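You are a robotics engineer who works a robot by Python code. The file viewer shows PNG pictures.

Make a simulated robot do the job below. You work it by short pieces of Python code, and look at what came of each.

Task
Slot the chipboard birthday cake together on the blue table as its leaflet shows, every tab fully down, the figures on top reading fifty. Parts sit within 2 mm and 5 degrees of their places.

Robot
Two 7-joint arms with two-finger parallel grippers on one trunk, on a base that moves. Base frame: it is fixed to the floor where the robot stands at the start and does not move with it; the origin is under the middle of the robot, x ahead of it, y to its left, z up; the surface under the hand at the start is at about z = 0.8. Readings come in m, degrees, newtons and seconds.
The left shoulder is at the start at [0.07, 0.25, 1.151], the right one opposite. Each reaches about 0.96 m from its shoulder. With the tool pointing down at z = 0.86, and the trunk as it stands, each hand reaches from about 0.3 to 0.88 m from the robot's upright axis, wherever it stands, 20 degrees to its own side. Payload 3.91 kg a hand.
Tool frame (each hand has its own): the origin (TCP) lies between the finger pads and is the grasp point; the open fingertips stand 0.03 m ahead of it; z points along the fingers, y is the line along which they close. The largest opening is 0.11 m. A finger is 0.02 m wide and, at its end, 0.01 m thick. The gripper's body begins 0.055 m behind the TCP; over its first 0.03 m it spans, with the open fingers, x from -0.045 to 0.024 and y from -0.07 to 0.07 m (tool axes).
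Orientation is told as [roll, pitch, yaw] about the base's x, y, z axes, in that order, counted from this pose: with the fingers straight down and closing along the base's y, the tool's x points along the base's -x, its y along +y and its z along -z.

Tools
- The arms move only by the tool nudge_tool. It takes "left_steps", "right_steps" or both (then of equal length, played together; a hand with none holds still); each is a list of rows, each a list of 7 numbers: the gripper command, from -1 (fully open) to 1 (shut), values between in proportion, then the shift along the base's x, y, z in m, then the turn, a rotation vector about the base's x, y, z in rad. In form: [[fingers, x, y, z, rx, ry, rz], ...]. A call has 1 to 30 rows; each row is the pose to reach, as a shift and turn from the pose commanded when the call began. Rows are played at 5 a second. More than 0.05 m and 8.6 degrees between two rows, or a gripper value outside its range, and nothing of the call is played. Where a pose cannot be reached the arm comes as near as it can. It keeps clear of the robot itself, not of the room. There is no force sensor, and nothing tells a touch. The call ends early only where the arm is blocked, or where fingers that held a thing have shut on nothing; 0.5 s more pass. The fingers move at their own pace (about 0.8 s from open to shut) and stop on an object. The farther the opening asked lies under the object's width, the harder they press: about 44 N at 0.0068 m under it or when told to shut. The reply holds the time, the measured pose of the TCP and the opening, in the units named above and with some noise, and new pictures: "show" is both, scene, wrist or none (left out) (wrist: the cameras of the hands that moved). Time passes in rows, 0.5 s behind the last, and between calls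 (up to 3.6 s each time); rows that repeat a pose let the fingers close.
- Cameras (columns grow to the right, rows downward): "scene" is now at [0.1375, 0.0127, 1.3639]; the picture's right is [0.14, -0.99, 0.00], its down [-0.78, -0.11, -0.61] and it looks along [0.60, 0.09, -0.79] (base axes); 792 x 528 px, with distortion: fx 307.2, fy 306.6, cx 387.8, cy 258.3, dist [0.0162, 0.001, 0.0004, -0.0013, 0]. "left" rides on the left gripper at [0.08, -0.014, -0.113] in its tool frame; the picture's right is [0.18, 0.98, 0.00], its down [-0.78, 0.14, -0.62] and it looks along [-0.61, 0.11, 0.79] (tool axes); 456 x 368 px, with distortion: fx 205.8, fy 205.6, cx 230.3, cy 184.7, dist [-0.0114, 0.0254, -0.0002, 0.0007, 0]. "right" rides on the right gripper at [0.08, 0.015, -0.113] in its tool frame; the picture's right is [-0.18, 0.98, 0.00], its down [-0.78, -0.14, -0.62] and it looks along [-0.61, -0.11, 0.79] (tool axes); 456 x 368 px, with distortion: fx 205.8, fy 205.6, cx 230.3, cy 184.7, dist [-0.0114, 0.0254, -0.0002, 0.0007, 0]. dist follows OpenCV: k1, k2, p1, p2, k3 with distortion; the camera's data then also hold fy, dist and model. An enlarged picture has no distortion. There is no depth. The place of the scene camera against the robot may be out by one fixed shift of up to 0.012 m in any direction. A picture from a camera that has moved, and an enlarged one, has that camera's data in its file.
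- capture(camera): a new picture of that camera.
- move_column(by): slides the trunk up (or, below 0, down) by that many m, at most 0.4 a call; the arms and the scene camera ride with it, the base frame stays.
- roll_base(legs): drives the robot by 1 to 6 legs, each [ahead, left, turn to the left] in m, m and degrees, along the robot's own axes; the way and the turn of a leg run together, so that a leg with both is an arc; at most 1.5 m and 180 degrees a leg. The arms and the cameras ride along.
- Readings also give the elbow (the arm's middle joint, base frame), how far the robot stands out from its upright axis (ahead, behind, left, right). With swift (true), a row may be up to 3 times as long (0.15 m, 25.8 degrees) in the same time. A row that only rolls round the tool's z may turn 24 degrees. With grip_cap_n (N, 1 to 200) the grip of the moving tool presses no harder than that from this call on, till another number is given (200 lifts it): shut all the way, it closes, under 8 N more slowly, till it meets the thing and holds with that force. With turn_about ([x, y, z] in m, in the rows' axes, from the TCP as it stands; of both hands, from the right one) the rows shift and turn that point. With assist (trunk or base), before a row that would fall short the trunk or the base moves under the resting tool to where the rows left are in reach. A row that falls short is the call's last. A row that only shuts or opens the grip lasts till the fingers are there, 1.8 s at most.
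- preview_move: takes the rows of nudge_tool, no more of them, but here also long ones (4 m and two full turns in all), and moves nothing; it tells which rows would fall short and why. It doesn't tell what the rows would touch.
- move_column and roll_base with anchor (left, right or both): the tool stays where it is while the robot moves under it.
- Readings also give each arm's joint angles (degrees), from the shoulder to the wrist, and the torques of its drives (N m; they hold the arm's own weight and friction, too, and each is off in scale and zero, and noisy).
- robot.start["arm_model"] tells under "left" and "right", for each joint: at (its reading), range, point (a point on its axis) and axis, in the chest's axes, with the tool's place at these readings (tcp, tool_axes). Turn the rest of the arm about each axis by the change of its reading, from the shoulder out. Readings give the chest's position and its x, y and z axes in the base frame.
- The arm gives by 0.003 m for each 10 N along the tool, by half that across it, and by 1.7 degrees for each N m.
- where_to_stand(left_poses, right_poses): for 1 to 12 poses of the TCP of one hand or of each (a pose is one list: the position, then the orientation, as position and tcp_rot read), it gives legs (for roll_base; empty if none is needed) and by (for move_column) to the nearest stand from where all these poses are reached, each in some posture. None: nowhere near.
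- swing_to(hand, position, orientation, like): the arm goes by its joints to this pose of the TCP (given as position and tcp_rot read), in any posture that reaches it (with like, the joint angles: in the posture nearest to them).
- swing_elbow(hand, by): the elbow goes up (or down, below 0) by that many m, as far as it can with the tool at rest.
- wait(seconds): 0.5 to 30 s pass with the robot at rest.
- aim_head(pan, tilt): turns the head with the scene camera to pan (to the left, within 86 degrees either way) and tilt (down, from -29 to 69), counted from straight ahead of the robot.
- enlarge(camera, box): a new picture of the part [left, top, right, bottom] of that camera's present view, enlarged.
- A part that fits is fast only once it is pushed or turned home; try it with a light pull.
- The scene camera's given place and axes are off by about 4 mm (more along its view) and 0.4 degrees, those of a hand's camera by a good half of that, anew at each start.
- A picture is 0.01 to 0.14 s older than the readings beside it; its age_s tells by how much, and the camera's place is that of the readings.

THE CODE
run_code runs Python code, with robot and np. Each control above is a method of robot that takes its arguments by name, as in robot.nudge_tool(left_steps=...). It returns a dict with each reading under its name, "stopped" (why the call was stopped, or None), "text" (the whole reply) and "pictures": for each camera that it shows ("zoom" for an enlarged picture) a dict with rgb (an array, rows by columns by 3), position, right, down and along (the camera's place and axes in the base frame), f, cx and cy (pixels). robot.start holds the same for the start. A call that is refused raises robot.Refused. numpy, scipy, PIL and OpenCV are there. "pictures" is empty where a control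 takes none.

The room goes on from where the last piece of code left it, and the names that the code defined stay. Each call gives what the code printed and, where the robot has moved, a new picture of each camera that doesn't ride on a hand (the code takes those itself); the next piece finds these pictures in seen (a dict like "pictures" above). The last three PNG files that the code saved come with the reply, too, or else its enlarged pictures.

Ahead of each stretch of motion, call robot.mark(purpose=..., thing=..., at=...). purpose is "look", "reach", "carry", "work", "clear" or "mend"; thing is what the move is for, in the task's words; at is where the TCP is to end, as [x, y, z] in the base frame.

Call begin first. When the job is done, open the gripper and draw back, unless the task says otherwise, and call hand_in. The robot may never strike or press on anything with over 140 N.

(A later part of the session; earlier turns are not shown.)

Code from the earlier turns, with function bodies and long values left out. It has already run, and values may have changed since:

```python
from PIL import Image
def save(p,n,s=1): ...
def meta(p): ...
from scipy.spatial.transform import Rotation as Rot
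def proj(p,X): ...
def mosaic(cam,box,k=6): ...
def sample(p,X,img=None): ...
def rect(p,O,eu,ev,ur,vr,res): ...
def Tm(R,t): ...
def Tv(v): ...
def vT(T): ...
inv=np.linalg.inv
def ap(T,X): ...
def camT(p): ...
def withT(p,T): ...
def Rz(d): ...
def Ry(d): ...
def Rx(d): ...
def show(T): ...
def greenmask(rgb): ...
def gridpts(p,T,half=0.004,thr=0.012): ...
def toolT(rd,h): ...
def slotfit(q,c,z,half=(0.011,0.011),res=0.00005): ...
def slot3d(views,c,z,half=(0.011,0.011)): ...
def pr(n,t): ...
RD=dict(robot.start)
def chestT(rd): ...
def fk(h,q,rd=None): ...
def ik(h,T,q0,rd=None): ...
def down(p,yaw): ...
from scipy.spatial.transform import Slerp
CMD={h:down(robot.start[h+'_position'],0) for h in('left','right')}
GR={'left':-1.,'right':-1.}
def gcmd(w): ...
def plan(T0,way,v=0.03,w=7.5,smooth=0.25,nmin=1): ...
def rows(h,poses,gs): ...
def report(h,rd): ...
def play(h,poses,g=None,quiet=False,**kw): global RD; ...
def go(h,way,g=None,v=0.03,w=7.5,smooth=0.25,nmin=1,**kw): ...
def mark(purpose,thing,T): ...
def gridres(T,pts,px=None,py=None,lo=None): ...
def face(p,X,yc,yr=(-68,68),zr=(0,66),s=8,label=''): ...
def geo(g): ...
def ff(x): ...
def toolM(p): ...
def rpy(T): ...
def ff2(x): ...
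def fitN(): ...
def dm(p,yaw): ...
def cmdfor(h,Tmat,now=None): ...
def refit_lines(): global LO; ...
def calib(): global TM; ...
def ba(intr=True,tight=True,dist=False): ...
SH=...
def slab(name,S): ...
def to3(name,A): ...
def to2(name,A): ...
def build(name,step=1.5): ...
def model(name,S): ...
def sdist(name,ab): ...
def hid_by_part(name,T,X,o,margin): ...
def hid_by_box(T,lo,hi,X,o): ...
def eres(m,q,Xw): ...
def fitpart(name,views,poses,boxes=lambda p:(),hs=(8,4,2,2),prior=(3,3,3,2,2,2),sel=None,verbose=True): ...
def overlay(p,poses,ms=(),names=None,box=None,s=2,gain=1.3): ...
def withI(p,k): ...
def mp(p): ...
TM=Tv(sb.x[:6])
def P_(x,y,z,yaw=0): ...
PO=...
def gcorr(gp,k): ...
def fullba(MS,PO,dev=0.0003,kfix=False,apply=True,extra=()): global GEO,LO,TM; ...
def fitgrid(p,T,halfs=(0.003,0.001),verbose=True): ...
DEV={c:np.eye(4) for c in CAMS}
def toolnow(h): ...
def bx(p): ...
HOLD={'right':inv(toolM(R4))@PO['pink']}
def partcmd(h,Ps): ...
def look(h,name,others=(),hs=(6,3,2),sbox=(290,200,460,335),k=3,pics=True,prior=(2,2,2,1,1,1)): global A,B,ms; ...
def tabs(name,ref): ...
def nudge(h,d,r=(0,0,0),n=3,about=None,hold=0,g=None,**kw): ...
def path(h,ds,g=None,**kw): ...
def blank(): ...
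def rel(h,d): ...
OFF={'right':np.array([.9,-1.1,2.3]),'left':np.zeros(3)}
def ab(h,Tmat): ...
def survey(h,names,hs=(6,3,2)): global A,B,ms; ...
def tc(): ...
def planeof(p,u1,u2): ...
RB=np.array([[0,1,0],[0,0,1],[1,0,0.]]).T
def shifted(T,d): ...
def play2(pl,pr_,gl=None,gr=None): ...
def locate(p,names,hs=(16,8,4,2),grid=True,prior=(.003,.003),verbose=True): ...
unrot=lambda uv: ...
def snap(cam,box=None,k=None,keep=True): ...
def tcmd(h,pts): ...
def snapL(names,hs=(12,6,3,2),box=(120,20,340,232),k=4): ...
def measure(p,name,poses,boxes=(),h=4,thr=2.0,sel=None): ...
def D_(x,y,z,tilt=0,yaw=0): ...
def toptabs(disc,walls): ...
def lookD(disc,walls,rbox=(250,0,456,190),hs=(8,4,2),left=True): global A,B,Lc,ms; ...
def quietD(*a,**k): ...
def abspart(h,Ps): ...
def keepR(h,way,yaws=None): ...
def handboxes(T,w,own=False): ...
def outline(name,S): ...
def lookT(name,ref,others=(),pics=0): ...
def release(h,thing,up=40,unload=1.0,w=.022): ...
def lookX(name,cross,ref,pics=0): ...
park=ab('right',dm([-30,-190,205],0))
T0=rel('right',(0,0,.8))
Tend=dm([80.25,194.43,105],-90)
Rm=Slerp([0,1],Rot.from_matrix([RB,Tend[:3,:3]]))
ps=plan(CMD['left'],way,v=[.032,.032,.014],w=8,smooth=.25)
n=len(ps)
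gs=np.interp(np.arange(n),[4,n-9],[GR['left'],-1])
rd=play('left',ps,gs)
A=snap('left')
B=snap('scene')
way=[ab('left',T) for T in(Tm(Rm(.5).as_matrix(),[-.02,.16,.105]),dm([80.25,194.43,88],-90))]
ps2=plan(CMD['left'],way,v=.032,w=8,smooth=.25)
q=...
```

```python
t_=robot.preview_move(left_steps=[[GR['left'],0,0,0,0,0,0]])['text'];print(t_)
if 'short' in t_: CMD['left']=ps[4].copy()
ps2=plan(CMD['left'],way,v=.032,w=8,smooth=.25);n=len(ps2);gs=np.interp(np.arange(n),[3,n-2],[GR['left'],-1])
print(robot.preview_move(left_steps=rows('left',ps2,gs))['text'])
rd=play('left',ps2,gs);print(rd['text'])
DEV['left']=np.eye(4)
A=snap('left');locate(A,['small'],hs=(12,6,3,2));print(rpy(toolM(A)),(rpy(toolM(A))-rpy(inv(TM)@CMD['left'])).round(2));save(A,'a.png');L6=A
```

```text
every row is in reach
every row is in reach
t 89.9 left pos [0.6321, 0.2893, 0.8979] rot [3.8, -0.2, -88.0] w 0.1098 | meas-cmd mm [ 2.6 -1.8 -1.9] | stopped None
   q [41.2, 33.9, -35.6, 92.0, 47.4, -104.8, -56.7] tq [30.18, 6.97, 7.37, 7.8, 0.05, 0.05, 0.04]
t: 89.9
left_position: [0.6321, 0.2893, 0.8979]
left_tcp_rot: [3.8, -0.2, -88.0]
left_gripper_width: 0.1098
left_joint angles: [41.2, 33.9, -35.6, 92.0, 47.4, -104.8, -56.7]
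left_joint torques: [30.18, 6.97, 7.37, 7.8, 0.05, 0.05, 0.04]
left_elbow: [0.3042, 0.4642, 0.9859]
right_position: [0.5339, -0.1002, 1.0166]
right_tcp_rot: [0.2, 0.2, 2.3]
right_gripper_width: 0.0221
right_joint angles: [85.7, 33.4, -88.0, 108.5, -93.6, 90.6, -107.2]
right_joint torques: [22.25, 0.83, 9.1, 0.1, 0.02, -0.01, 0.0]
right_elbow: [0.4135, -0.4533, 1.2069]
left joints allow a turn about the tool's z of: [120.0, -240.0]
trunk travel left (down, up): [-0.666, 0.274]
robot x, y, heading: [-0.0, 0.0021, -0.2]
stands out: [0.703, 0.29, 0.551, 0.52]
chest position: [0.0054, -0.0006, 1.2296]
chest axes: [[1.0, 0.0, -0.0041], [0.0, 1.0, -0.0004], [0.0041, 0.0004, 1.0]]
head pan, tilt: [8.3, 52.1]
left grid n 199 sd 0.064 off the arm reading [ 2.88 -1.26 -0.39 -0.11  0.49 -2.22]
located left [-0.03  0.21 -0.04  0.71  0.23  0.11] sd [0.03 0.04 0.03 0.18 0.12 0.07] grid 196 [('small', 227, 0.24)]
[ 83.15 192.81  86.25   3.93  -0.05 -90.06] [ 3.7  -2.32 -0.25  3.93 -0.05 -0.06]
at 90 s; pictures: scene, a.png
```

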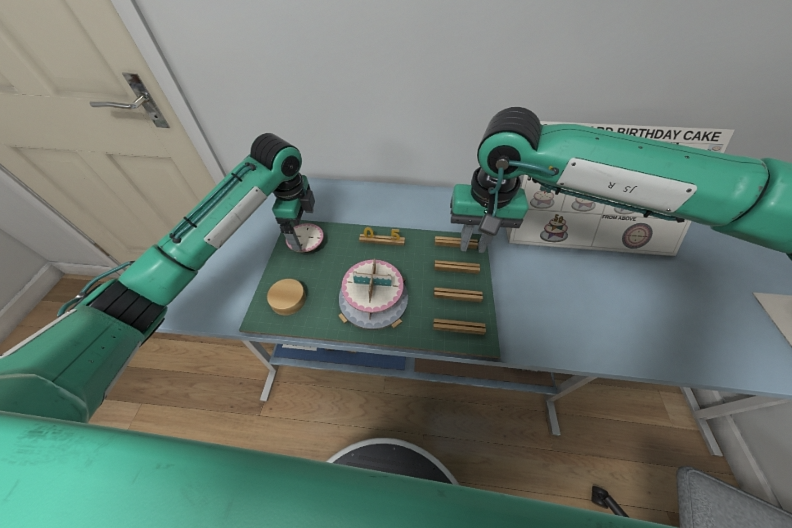

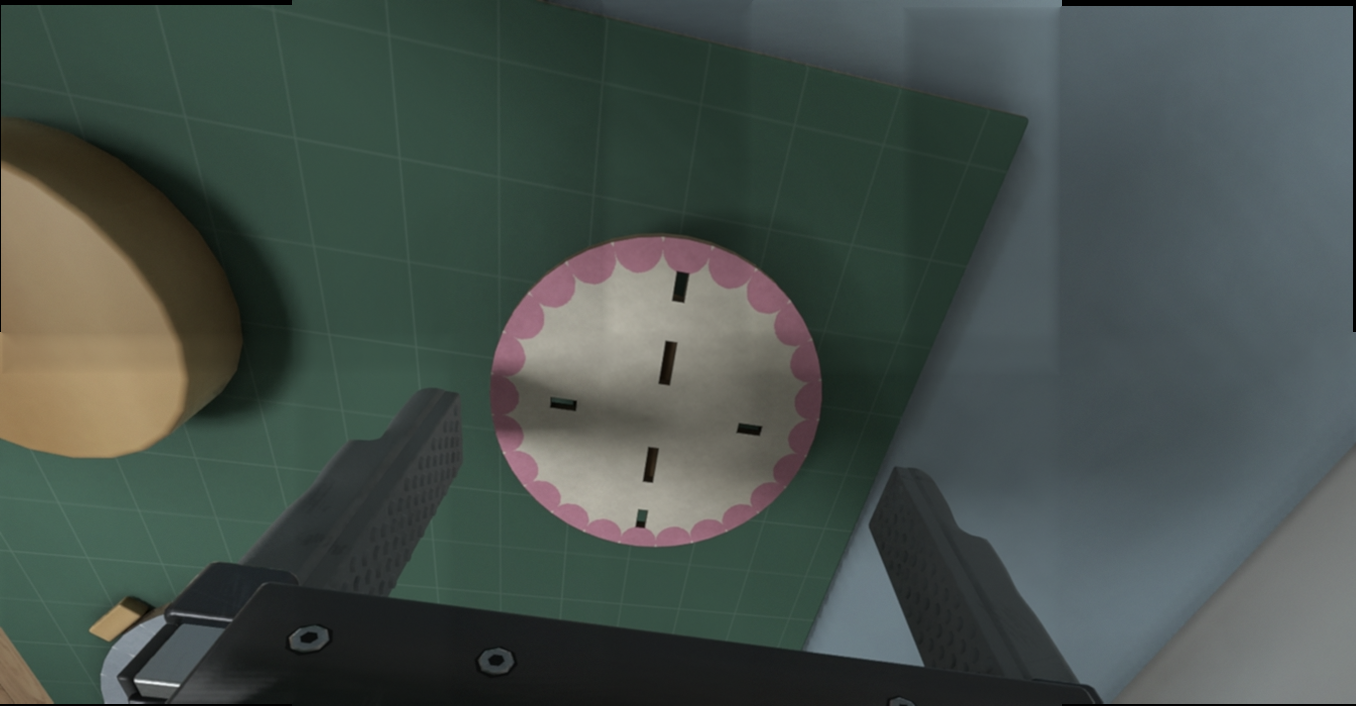

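```python
CMD['left']=ab('left',toolM(A))
rd=go('left',[ab('left',dm([80.25,194.43,55],-90))],v=.012,w=3);print([l for l in rd['text'].split('\n') if 'reach' in l])
A=snap('left');locate(A,['small'],hs=(12,6,3,2));B=snap('scene');ms=fitpart('small',[A,B],PO,bx,hs=(4,2));print(rpy(toolM(A)),(rpy(toolM(A))-rpy(inv(TM)@CMD['left'])).round(2));save(A,'a.png');L7,S7=A,B
```

```text
t 91.2 left pos [0.6296, 0.2912, 0.8679] rot [0.4, 0.0, -88.0] w 0.1098 | meas-cmd mm [0.1 0.1 1.1] | stopped None
   q [40.3, 33.1, -36.7, 88.5, 47.7, -104.1, -58.0] tq [29.33, 8.47, 7.21, 8.17, 0.06, 0.01, 0.0]
[]
left grid n 141 sd 0.050 off the arm reading [ 2.63 -1.86 -1.26 -0.14  1.05 -0.89]
located left [-0.05  0.12 -0.06  0.36  0.29  0.17] sd [0.02 0.04 0.02 0.2  0.11 0.08] grid 139 [('small', 230, 0.25)]
scene grid n 611 sd 0.026 off the arm reading [ 0.34  0.61  0.32  0.58 -0.8  -1.04]
small [ 80.24 194.45  33.96  -0.    -0.01   0.  ] sd [0.01 0.01 0.02 0.04 0.03 0.03] [('left', 229, 0.23), ('scene', 136, 0.1)]
[ 80.12 194.49  56.53   0.58   0.05 -90.06] [ 0.67 -0.64  3.03  0.58  0.05 -0.06]
at 91 s; pictures: scene, a.png
```

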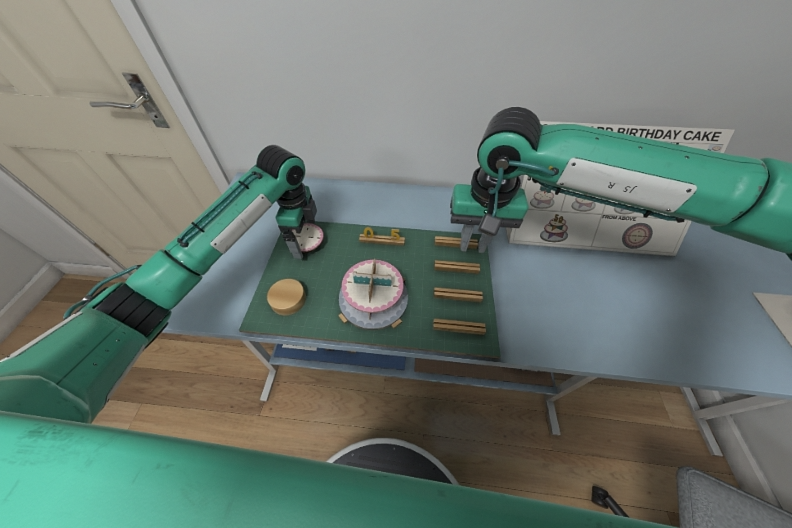

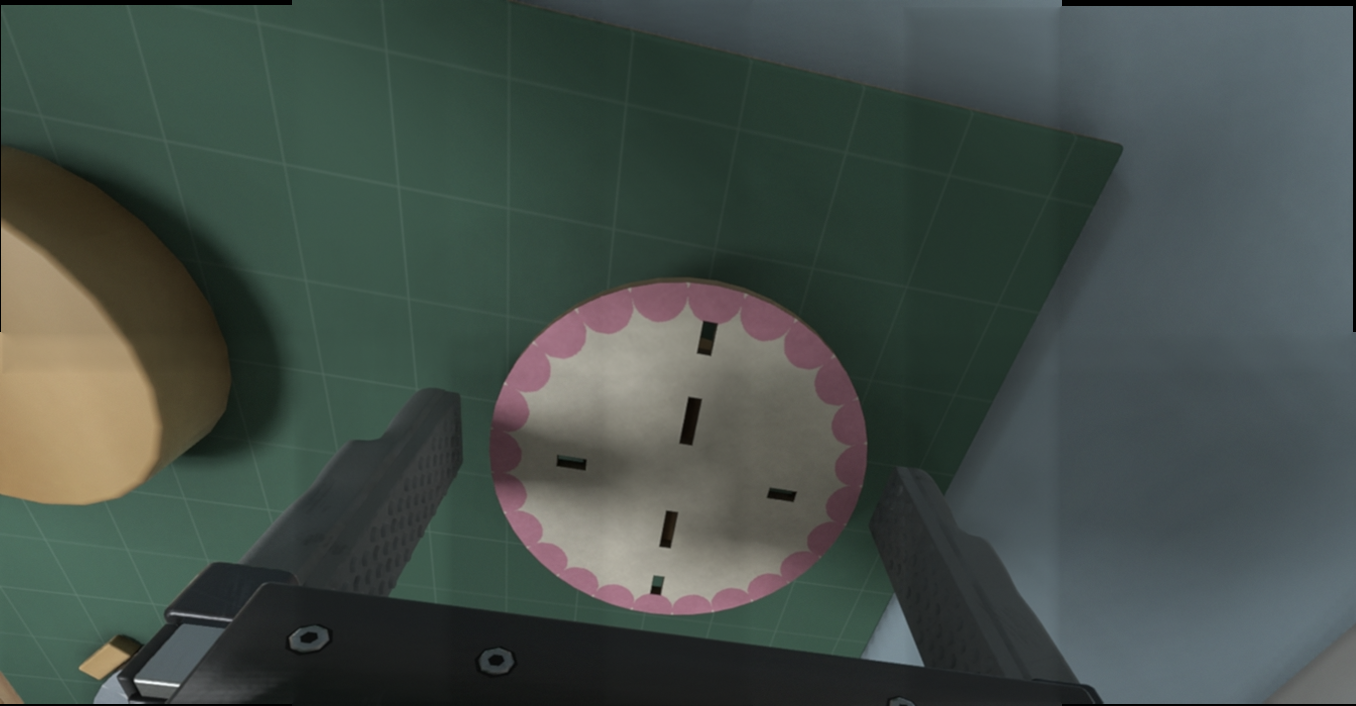

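```python
play('left',[CMD['left']],[1],grip_cap_n=28)
A=snap('left');B=snap('scene');ms=fitpart('small',[A,B],PO,bx,hs=(8,4,2));HOLD['left']=inv(toolM(A))@PO['small'];print(rpy(toolM(A)),HOLD['left']);save(A,'a.png')
OFF['left']=np.array([.8,-.7,2.])
def leftway(Ps):
    now=toolnow('left');return [Tm(cmdfor('left',P@inv(HOLD['left']),now)[:3,:3],ab('left',P@inv(HOLD['left']))[:3,3]) for P in Ps]
way=leftway([D_(80.25,194.4,70),D_(20,115,128,-1),D_(-59.35,-1.13,132,-2.5,.1),D_(-59.35,-1.13,111,-2.5,.1)])
ps=plan(CMD['left'],way,v=[.022,.03,.03,.012],smooth=.2);print(robot.preview_move(left_steps=rows('left',ps,[1]*len(ps)))['text'])
q=np.array(RD['left_joint angles'])
for T in ps:
    q,e=ik('left',T,q);print(q.round(0),round(e,2),fk('left',q)[1][3])
```

```text
t 92.6 left pos [0.6297, 0.2916, 0.868] rot [0.2, -0.1, -87.6] w 0.0925 | meas-cmd mm [0.2 0.5 1.2] | stopped None
   q [40.3, 33.0, -36.6, 88.3, 47.8, -104.3, -57.7] tq [29.56, 8.12, 7.64, 7.76, 0.24, 0.05, 0.07]
left grid n 150 sd 0.042 off the arm reading [ 2.58 -1.83 -1.31 -0.17  1.06 -0.91]
scene grid n 615 sd 0.027 off the arm reading [ 0.45  0.65  0.29  0.61 -0.88 -0.99]
small [ 80.31 194.48  34.02  -0.08   0.14   0.43] sd [0.01 0.01 0.03 0.04 0.03 0.03] [('left', 197, 0.25), ('scene', 127, 0.1)]
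[ 80.23 194.89  56.51   0.29  -0.05 -89.66] [[ 0.0017  1.      0.0006 -0.0004]
 [ 1.     -0.0017  0.0076 -0.    ]
 [ 0.0076  0.0005 -1.      0.0225]
 [ 0.      0.      0.      1.    ]]
every row is in reach
[  41.   33.  -37.   87.   48. -105.  -58.] 0.0 [0.3074 0.456  0.9818]
[  42.   33.  -36.   89.   49. -106.  -58.] 0.0 [0.3111 0.4576 0.9866]
[  43.   33.  -36.   91.   50. -109.  -56.] 0.0 [0.3143 0.4572 0.9895]
[  43.   32.  -36.   95.   50. -112.  -53.] 0.0 [0.3158 0.4527 0.9872]
[  43.   31.  -36.   99.   50. -114.  -49.] 0.0 [0.3186 0.4458 0.9843]
[  45.   32.  -39.  102.   54. -115.  -44.] 0.0 [0.3254 0.4484 0.9937]
[  46.   32.  -43.  106.   56. -115.  -38.] 0.0 [0.3323 0.4477 1.0006]
[  47.   31.  -45.  108.   57. -115.  -33.] 0.0 [0.3379 0.4409 1.0013]
[  48.   29.  -48.  110.   57. -115.  -29.] 0.0 [0.3445 0.4319 1.0017]
[  49.   28.  -52.  112.   58. -115.  -24.] 0.0 [0.3522 0.4208 1.0024]
[  50.   26.  -54.  114.   58. -115.  -20.] 0.0 [0.3589 0.4088 1.002 ]
[  49.   25.  -55.  114.   57. -115.  -19.] 0.0 [0.3579 0.4033 0.9971]
[  49.   25.  -56.  114.   56. -114.  -19.] 0.0 [0.3547 0.4047 0.9941]
[  48.   25.  -56.  114.   56. -113.  -19.] 0.0 [0.3536 0.4051 0.9931]
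at 93 s; pictures: scene, a.png
```

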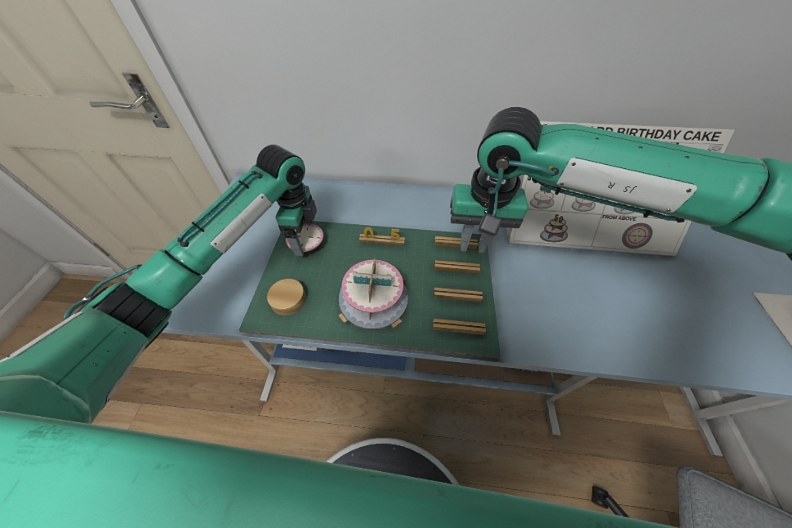

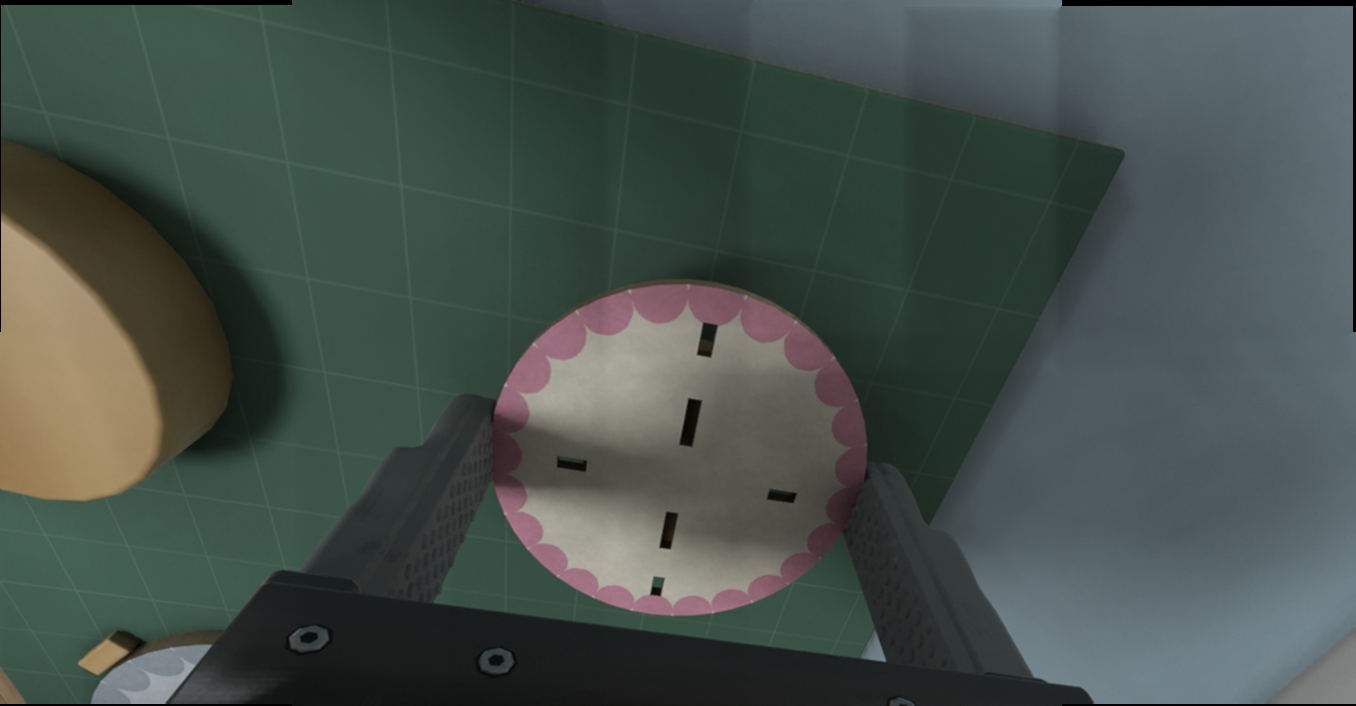

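```python
mark('carry','small disc',leftway([D_(-59.35,-1.13,102)])[0])
rd=play('left',ps);short=[l for l in rd['text'].split('\n') if 'reach' in l];print(short,rd['left_elbow'],rd['chest position'])
def lookS(pics=True):
    global A,B,C_,ms
    A=snap('left',k=4);B=snap('scene');C_=snap('right',(250,0,456,190),5);PO['small']=toolM(A)@HOLD['left'];V=[A,B,C_]
    ms=fitpart('small',V,PO,bx,hs=(5,3,2),prior=(1,1,1,1,1,1));H=inv(toolM(A))@PO['small'];print('   slip',show(inv(HOLD['left'])@H));HOLD['left']=H
    Tb=PO['big'].copy();ms+=fitpart('big',V,PO,bx,hs=(4,2),prior=(1,1,.05,.05,.05,.1))
    for n in('teal','orange'):
        PO[n][:2,3]+=(PO['big']-Tb)[:2,3]
    toptabs('small',['teal','orange']);print('   true-cmd',(rpy(toolM(A))-rpy(inv(TM)@CMD['left'])).round(2))
    if pics:
        for p,fn,s in((A,'a.png',1.5),(B,'b.png',2.5),(C_,'c.png',1.5)):
            U=proj(mp(p),ap(PO['small'],model('small',SH)[0]));Image.fromarray(overlay(p,PO,[],names=['small'],box=[*(U.min(0)-130),*(U.max(0)+130)],s=s,gain=1.1)).save(fn)
    else: blank()
if not short: lookS()
```

```text
t 95.8 left pos [0.4964, 0.0916, 0.945] rot [2.9, 0.4, -87.8] w 0.0925 | meas-cmd mm [-0.1  1.1  0.2] | stopped None
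   q [62.1, 31.2, -72.6, 114.2, 65.8, -100.9, -11.3] tq [29.03, 1.99, 8.23, 4.6, -0.04, -0.04, 0.03]
[] [0.3843, 0.4427, 1.0698] [0.0055, -0.0002, 1.2317]
left grid n 168 sd 0.044 off the arm reading [ 2.18 -1.   -1.41  1.    0.33 -2.8 ]
scene grid n 579 sd 0.027 off the arm reading [ 0.37  0.62  0.37  0.65 -0.84 -1.02]
right grid n 233 sd 0.029 off the arm reading [-1.55  1.38  1.51  0.08  0.58 -1.52]
small [-58.31   0.35 110.73   0.4   -2.39   0.19] sd [0.01 0.01 0.02 0.03 0.03 0.02] [('left', 204, 0.33), ('scene', 70, 0.42), ('right', 112, 0.37)]
   slip [ 0.07 -0.02  0.02  0.01  0.08  0.16]
big [-59.41  -0.91  60.03  -0.01   0.08   0.17] sd [0.01 0.01 0.03 0.03 0.02 0.02] [('left', 63, 0.27), ('scene', 116, 0.19), ('right', 80, 0.26)]
   slot off teal left tab (x,y,gap) [1.37 1.52 5.09]
   slot off teal right tab (x,y,gap) [1.51 1.52 4.65]
   slot off orange near tab (x,y,gap) [1.31 1.46 3.68]
   slot off orange far tab (x,y,gap) [1.36 1.51 6.01]
   true-cmd [1.78 0.65 1.71 0.27 0.33 0.27]
at 96 s; pictures: scene, a.png, b.png, c.png
```

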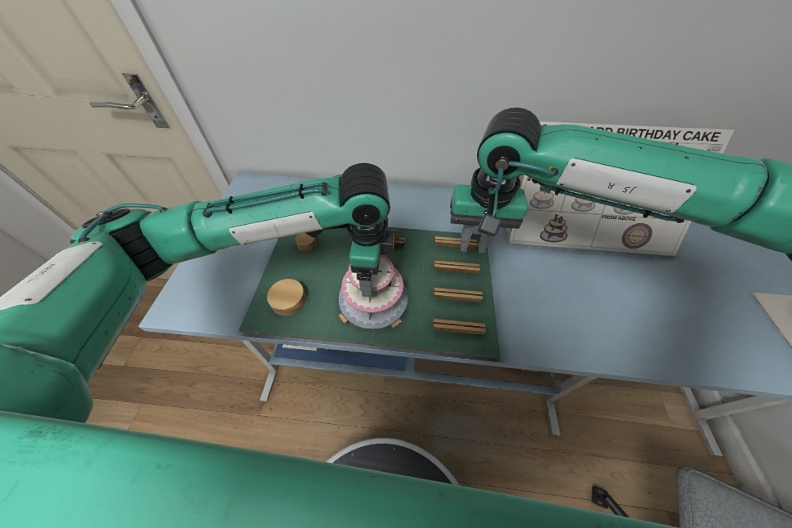

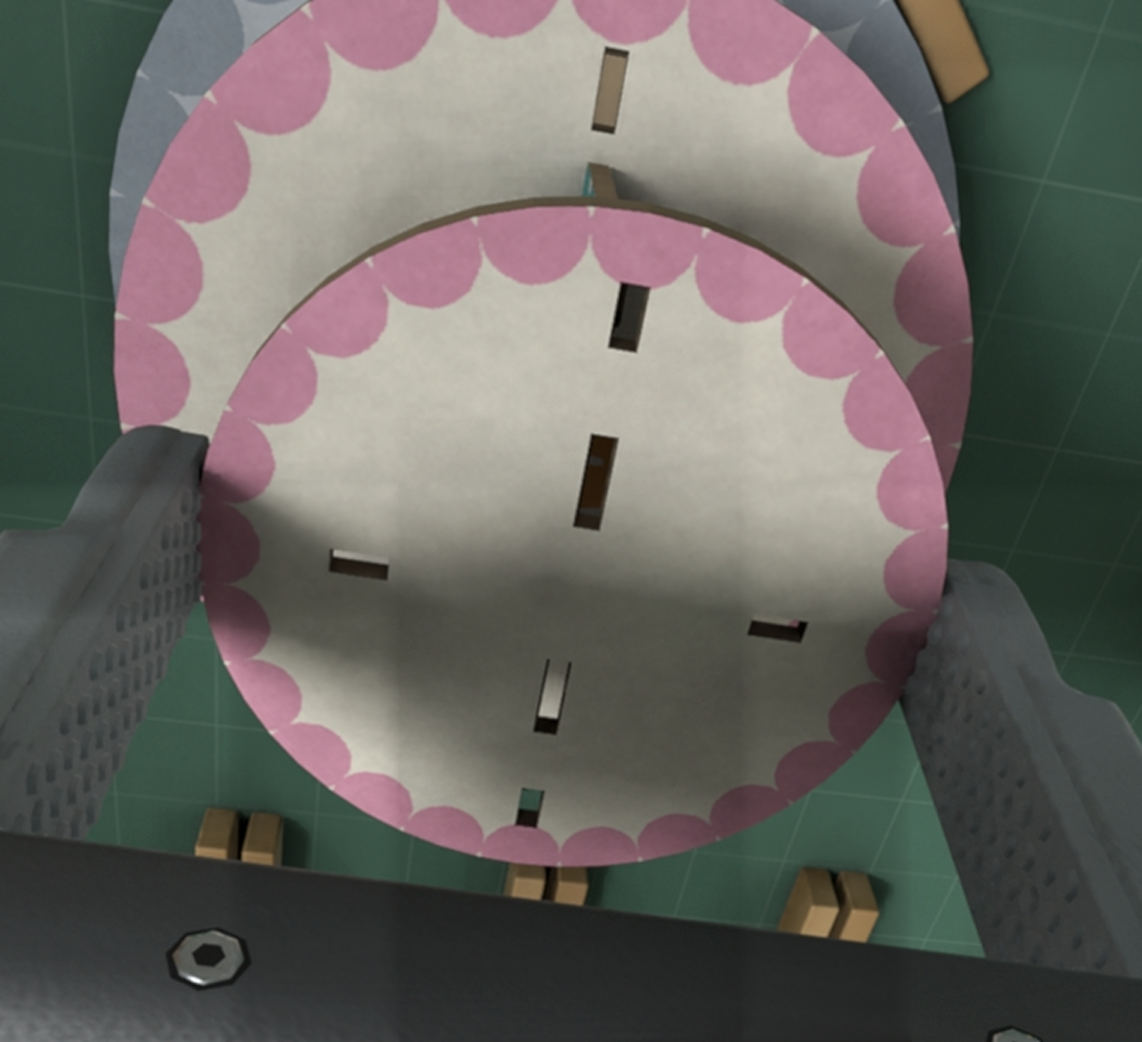

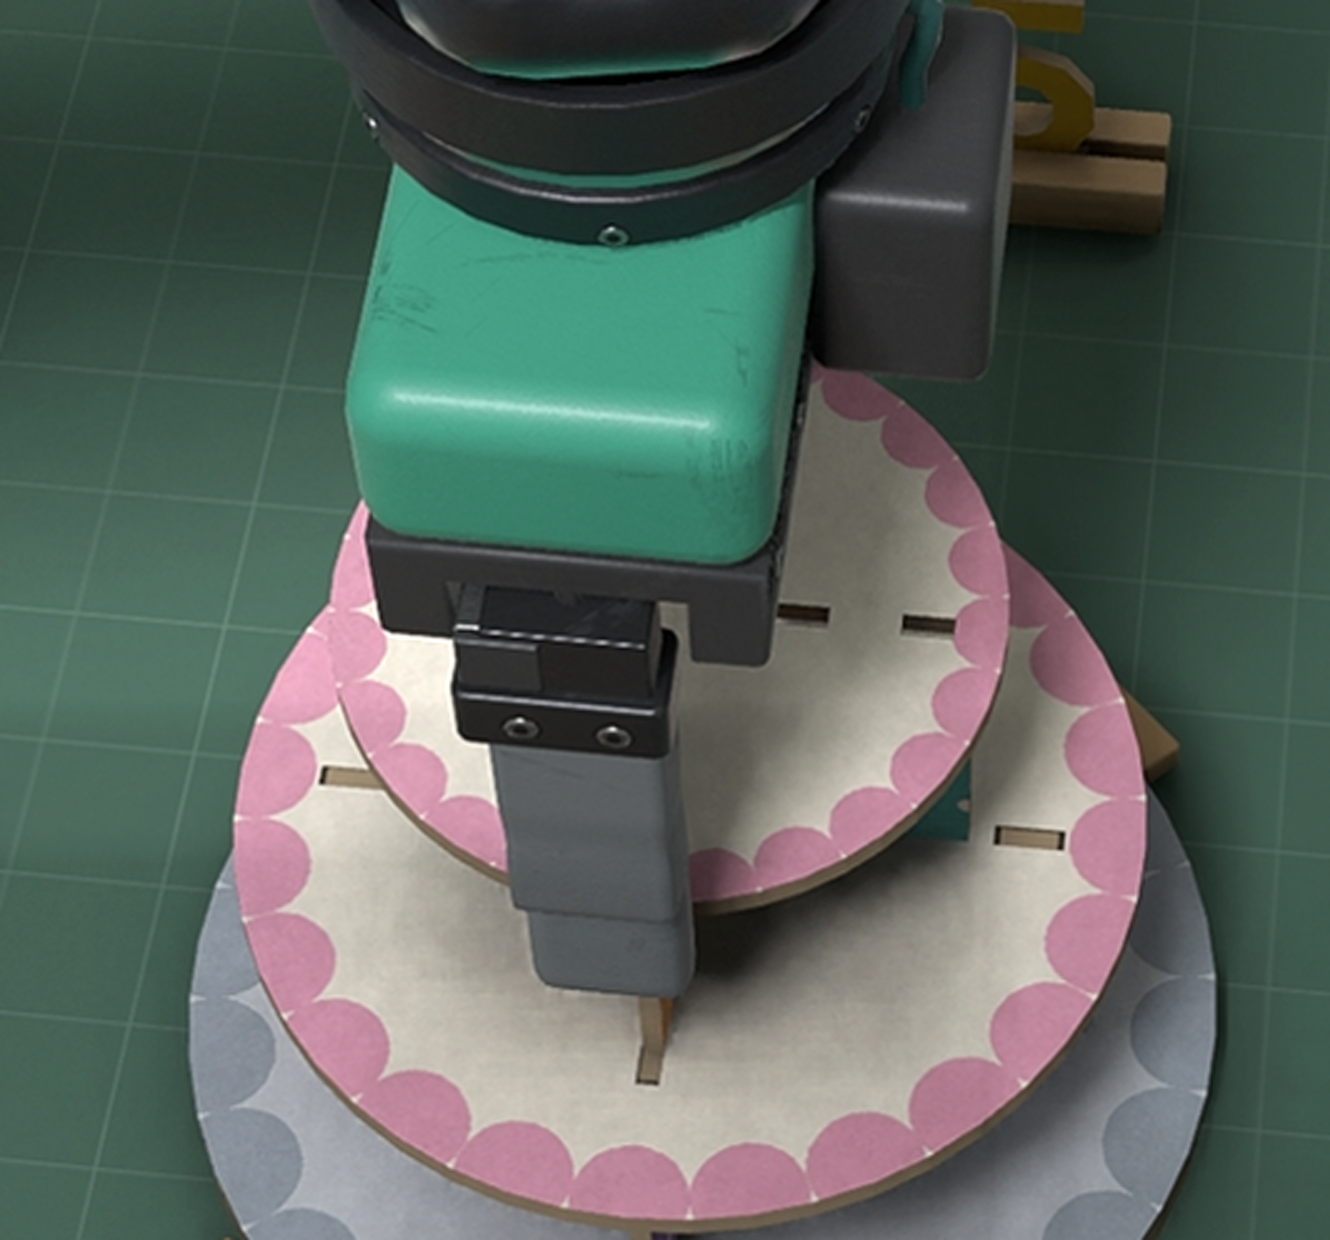

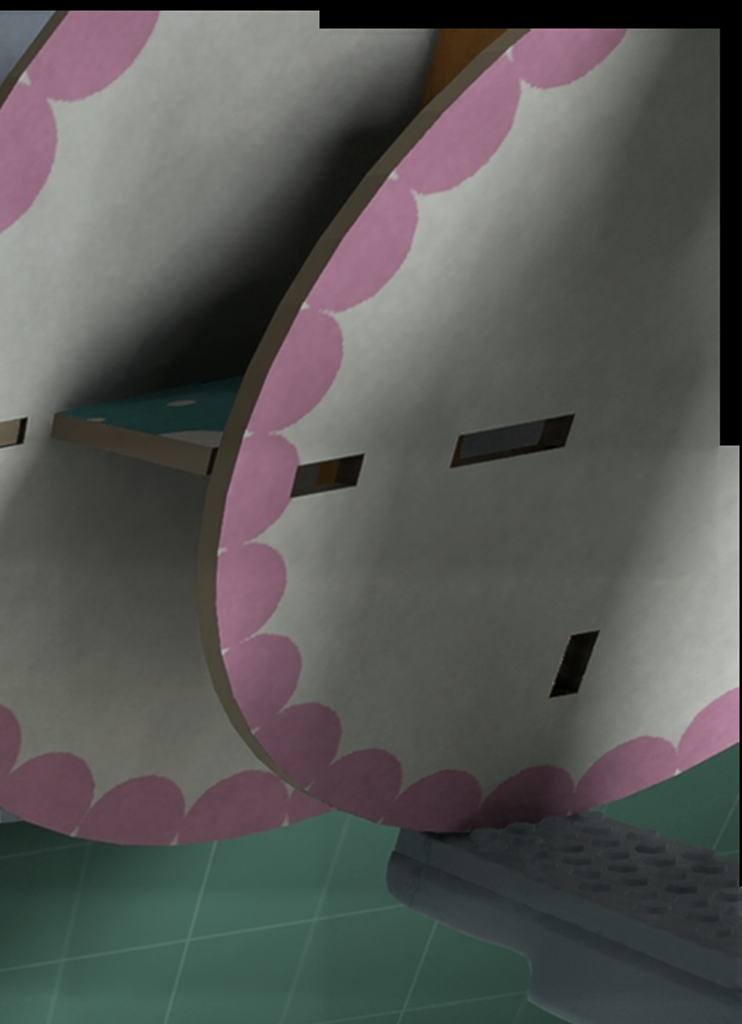

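```python
mark('work','small disc',leftway([D_(-59.35,-1.13,102)])[0])
path('left',[(-.6,-.6,-1),(-1.05,-1.15,-2),(-1.05,-1.15,-3.0)])
lookS(False)
```

```text
t 96.7 left pos [0.4958, 0.0902, 0.9409] rot [2.9, 0.4, -87.8] w 0.0925 | meas-cmd mm [ 0.3  0.9 -0.9] | stopped None
   q [61.9, 30.9, -72.9, 113.9, 65.4, -100.7, -11.2] tq [29.0, 1.6, 8.69, 4.65, 0.15, 0.08, -0.02]
left grid n 161 sd 0.040 off the arm reading [ 2.96 -0.16 -0.61 -1.57  0.48 -2.19]
scene grid n 565 sd 0.024 off the arm reading [ 0.43  0.68  0.22  0.71 -0.81 -1.04]
right grid n 231 sd 0.029 off the arm reading [-1.63  1.39  1.46  0.07  0.56 -1.58]
small [-58.72  -1.86 106.82   0.41  -2.43   0.18] sd [0.01 0.01 0.01 0.03 0.02 0.02] [('left', 202, 0.29), ('scene', 69, 0.34), ('right', 123, 0.44)]
   slip [-0.01 -0.01 -0.02 -0.01 -0.02 -0.03]
big [-59.42  -0.91  60.04  -0.02   0.08   0.16] sd [0.01 0.01 0.03 0.03 0.02 0.02] [('left', 67, 0.29), ('scene', 119, 0.2), ('right', 78, 0.25)]
   slot off teal left tab (x,y,gap) [ 0.82 -0.72  1.22]
   slot off teal right tab (x,y,gap) [ 0.95 -0.72  0.77]
   slot off orange near tab (x,y,gap) [ 0.75 -0.77 -0.21]
   slot off orange far tab (x,y,gap) [ 0.8  -0.73  2.16]
   true-cmd [ 2.42 -0.41  0.83  0.29  0.34  0.29]
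at 97 s; pictures: scene, a.png
```

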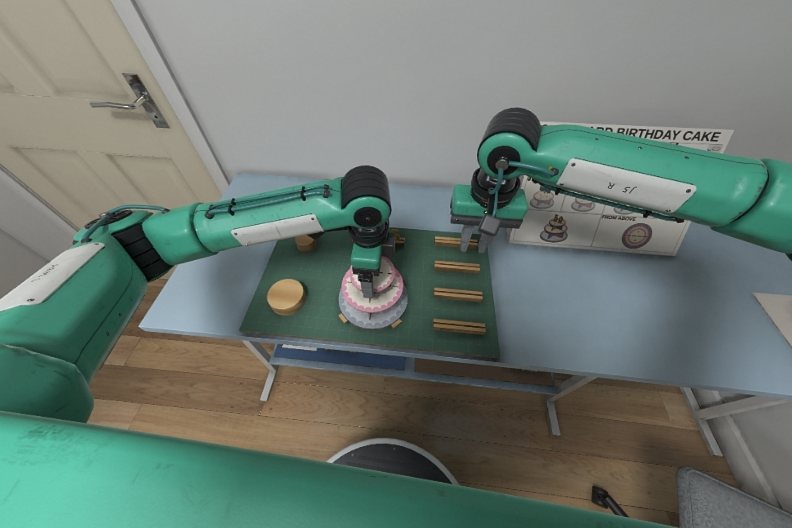

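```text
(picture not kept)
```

```python
path('left',[(-.3,.25,0),(-.6,.5,-.1),(-.6,.75,-.4),(-.6,.8,-.9)])
lookS(False)
```

```text
t 97.9 left pos [0.4949, 0.0907, 0.9418] rot [2.9, 0.4, -87.8] w 0.0925 | meas-cmd mm [0.1 0.6 0.9] | stopped None
   q [61.8, 31.3, -72.8, 114.4, 65.5, -100.7, -11.1] tq [28.2, 1.74, 8.98, 5.06, 0.17, 0.08, -0.01]
left grid n 166 sd 0.044 off the arm reading [ 3.49 -2.34 -0.6   0.36  0.54 -1.7 ]
scene grid n 568 sd 0.027 off the arm reading [ 0.4   0.63  0.24  0.67 -0.86 -1.02]
right grid n 234 sd 0.029 off the arm reading [-1.68  1.31  1.53  0.04  0.61 -1.5 ]
small [-60.17  -0.04 107.67   0.43  -2.47   0.14] sd [0.01 0.01 0.02 0.03 0.03 0.02] [('left', 203, 0.27), ('scene', 69, 0.3), ('right', 112, 0.32)]
   slip [-0.02  0.02  0.05  0.03 -0.04 -0.03]
big [-59.52  -0.92  60.04  -0.01   0.09   0.19] sd [0.01 0.01 0.03 0.03 0.02 0.02] [('left', 70, 0.29), ('scene', 121, 0.18), ('right', 81, 0.24)]
   slot off teal left tab (x,y,gap) [-0.46  1.12  2.12]
   slot off teal right tab (x,y,gap) [-0.39  1.12  1.66]
   slot off orange near tab (x,y,gap) [-0.56  1.09  0.66]
   slot off orange far tab (x,y,gap) [-0.51  1.09  3.07]
   true-cmd [1.59 0.6  2.53 0.29 0.32 0.27]
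at 98 s; pictures: scene, a.png
```

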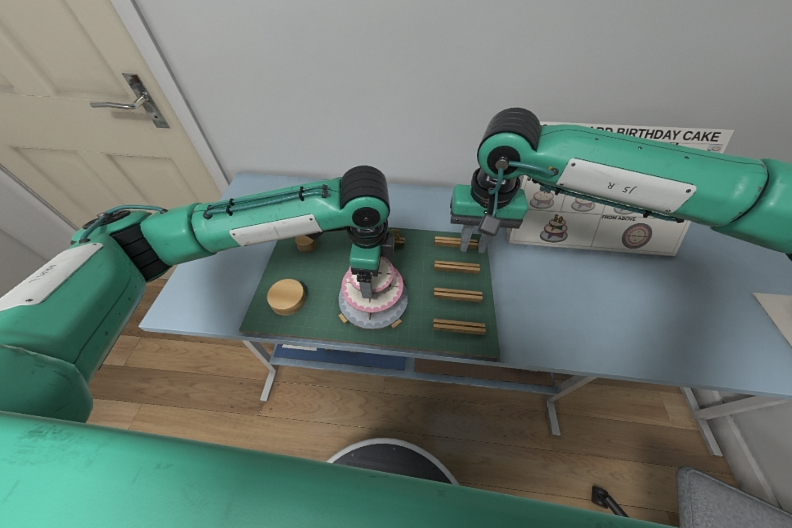

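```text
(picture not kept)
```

```python
path('left',[(.2,0,-1.0),(.2,-.3,-1.4),(.2,-.6,-1.5),(.2,-.9,-1.5),(.2,-1.2,-1.5),(.2,-1.5,-1.5)])
lookS(False)
```

```text
t 99.2 left pos [0.4949, 0.0906, 0.9411] rot [2.9, 0.4, -87.8] w 0.0925 | meas-cmd mm [-0.2  2.   1.7] | stopped None
   q [61.8, 31.1, -72.9, 114.2, 65.3, -100.7, -11.1] tq [28.42, 1.92, 9.19, 4.51, 0.09, -0.03, 0.01]
left grid n 162 sd 0.045 off the arm reading [ 2.09 -1.67 -1.14  0.56  0.5  -1.66]
scene grid n 563 sd 0.027 off the arm reading [ 0.37  0.63  0.25  0.68 -0.82 -1.02]
right grid n 231 sd 0.028 off the arm reading [-1.64  1.3   1.53  0.03  0.62 -1.5 ]
small [-59.95  -1.45 106.3    0.42  -2.44   0.16] sd [0.01 0.01 0.01 0.03 0.02 0.02] [('left', 205, 0.32), ('scene', 68, 0.4), ('right', 122, 0.4)]
   slip [ 0.02 -0.02 -0.03 -0.02  0.03  0.02]
big [-59.56  -0.93  59.88  -0.01   0.08   0.19] sd [0.01 0.01 0.03 0.03 0.02 0.02] [('left', 72, 0.35), ('scene', 120, 0.18), ('right', 79, 0.22)]
   slot off teal left tab (x,y,gap) [-0.28 -0.28  0.75]
   slot off teal right tab (x,y,gap) [-0.18 -0.29  0.29]
   slot off orange near tab (x,y,gap) [-0.37 -0.33 -0.69]
   slot off orange far tab (x,y,gap) [-0.32 -0.31  1.69]
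   true-cmd [1.58 0.71 2.69 0.3  0.33 0.27]
at 99 s; pictures: scene, a.png
```

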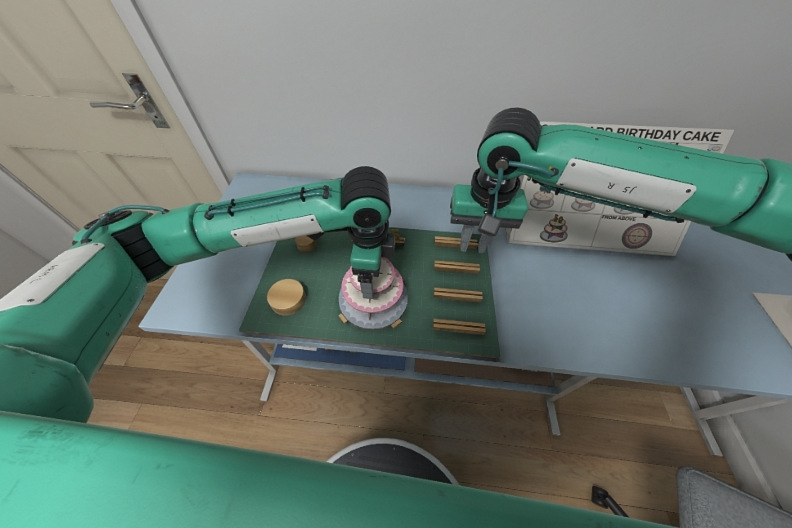

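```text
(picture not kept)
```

```python
path('left',[(.1,.2,-.7),(.1,.3,-1.4),(.1,.3,-2.0)])
lookS(False)
```

```text
t 100.0 left pos [0.4966, 0.0897, 0.9386] rot [2.9, 0.4, -87.8] w 0.0925 | meas-cmd mm [1.4 0.8 1.2] | stopped None
   q [61.6, 31.0, -73.0, 114.0, 65.1, -100.5, -11.2] tq [27.06, 1.14, 8.23, 3.77, 0.04, 0.18, 0.0]
left grid n 159 sd 0.043 off the arm reading [ 2.89 -1.61 -0.12 -0.32  0.45 -1.25]
scene grid n 564 sd 0.025 off the arm reading [ 0.43  0.63  0.34  0.68 -0.86 -0.96]
right grid n 230 sd 0.032 off the arm reading [-1.61  1.35  1.48  0.09  0.61 -1.49]
small [-59.77  -1.59 104.63   0.39  -2.49   0.15] sd [0.01 0.01 0.01 0.03 0.02 0.02] [('left', 205, 0.31), ('scene', 69, 0.42), ('right', 129, 0.37)]
   slip [-0.01  0.    0.   -0.   -0.03 -0.01]
big [-59.54  -0.92  59.84  -0.02   0.07   0.19] sd [0.01 0.01 0.03 0.03 0.02 0.02] [('left', 73, 0.29), ('scene', 120, 0.19), ('right', 78, 0.25)]
   slot off teal left tab (x,y,gap) [-0.18 -0.45 -0.94]
   slot off teal right tab (x,y,gap) [-0.09 -0.45 -1.37]
   slot off orange near tab (x,y,gap) [-0.27 -0.49 -2.39]
   slot off orange far tab (x,y,gap) [-0.21 -0.48  0.03]
   true-cmd [1.67 0.27 3.01 0.31 0.3  0.28]
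at 100 s; pictures: scene, a.png
```

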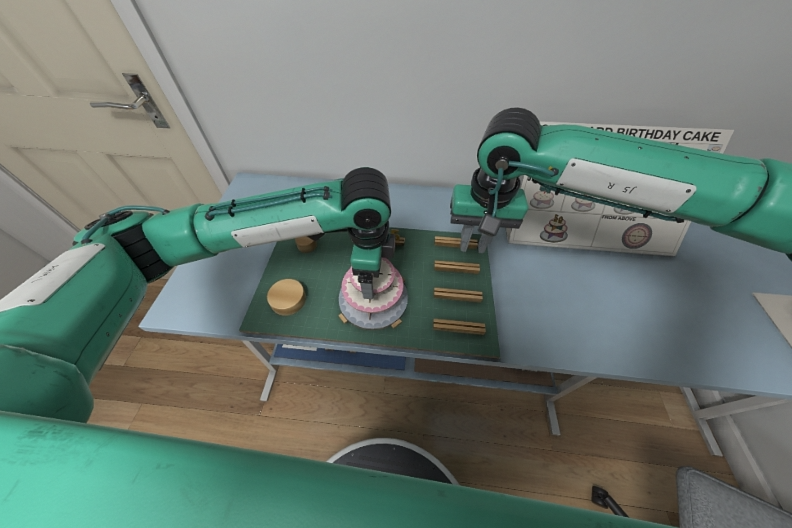

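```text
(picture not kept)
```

```python
nudge('left',[.1,.4,-1.6],[-.4,2.4,0],n=4,about=[-.1004,-.0011,.099])
lookS(True)
```

```text
t 101.0 left pos [0.4968, 0.0896, 0.9356] rot [0.6, -0.1, -87.9] w 0.0925 | meas-cmd mm [0.4 0.  1.5] | stopped None
   q [61.3, 30.9, -72.5, 112.6, 67.1, -100.4, -12.2] tq [27.57, 1.22, 8.16, 4.34, 0.3, 0.12, 0.01]
left grid n 154 sd 0.042 off the arm reading [ 1.21 -2.06 -1.46 -1.85  1.25 -2.74]
scene grid n 569 sd 0.028 off the arm reading [ 0.49  0.66  0.35  0.61 -0.92 -0.96]
right grid n 230 sd 0.031 off the arm reading [-1.65  1.3   1.5   0.05  0.62 -1.53]
small [-59.89  -2.02 101.82  -0.07  -0.24   0.18] sd [0.01 0.01 0.02 0.03 0.03 0.02] [('left', 184, 0.27), ('scene', 75, 0.39), ('right', 123, 0.4)]
   slip [ 0.   -0.01  0.01  0.01 -0.01  0.01]
big [-59.54  -1.68  59.87  -0.01   0.08   0.25] sd [0.01 0.01 0.03 0.03 0.02 0.02] [('left', 72, 0.29), ('scene', 113, 0.18), ('right', 76, 0.25)]
   slot off teal left tab (x,y,gap) [-0.45 -0.14 -4.05]
   slot off teal right tab (x,y,gap) [-0.31 -0.14 -3.89]
   slot off orange near tab (x,y,gap) [-0.49 -0.19 -4.15]
   slot off orange far tab (x,y,gap) [-0.49 -0.15 -3.85]
   true-cmd [ 1.19 -0.55  3.49  0.44  0.24  0.29]
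at 101 s; pictures: scene, a.png, b.png, c.png
```

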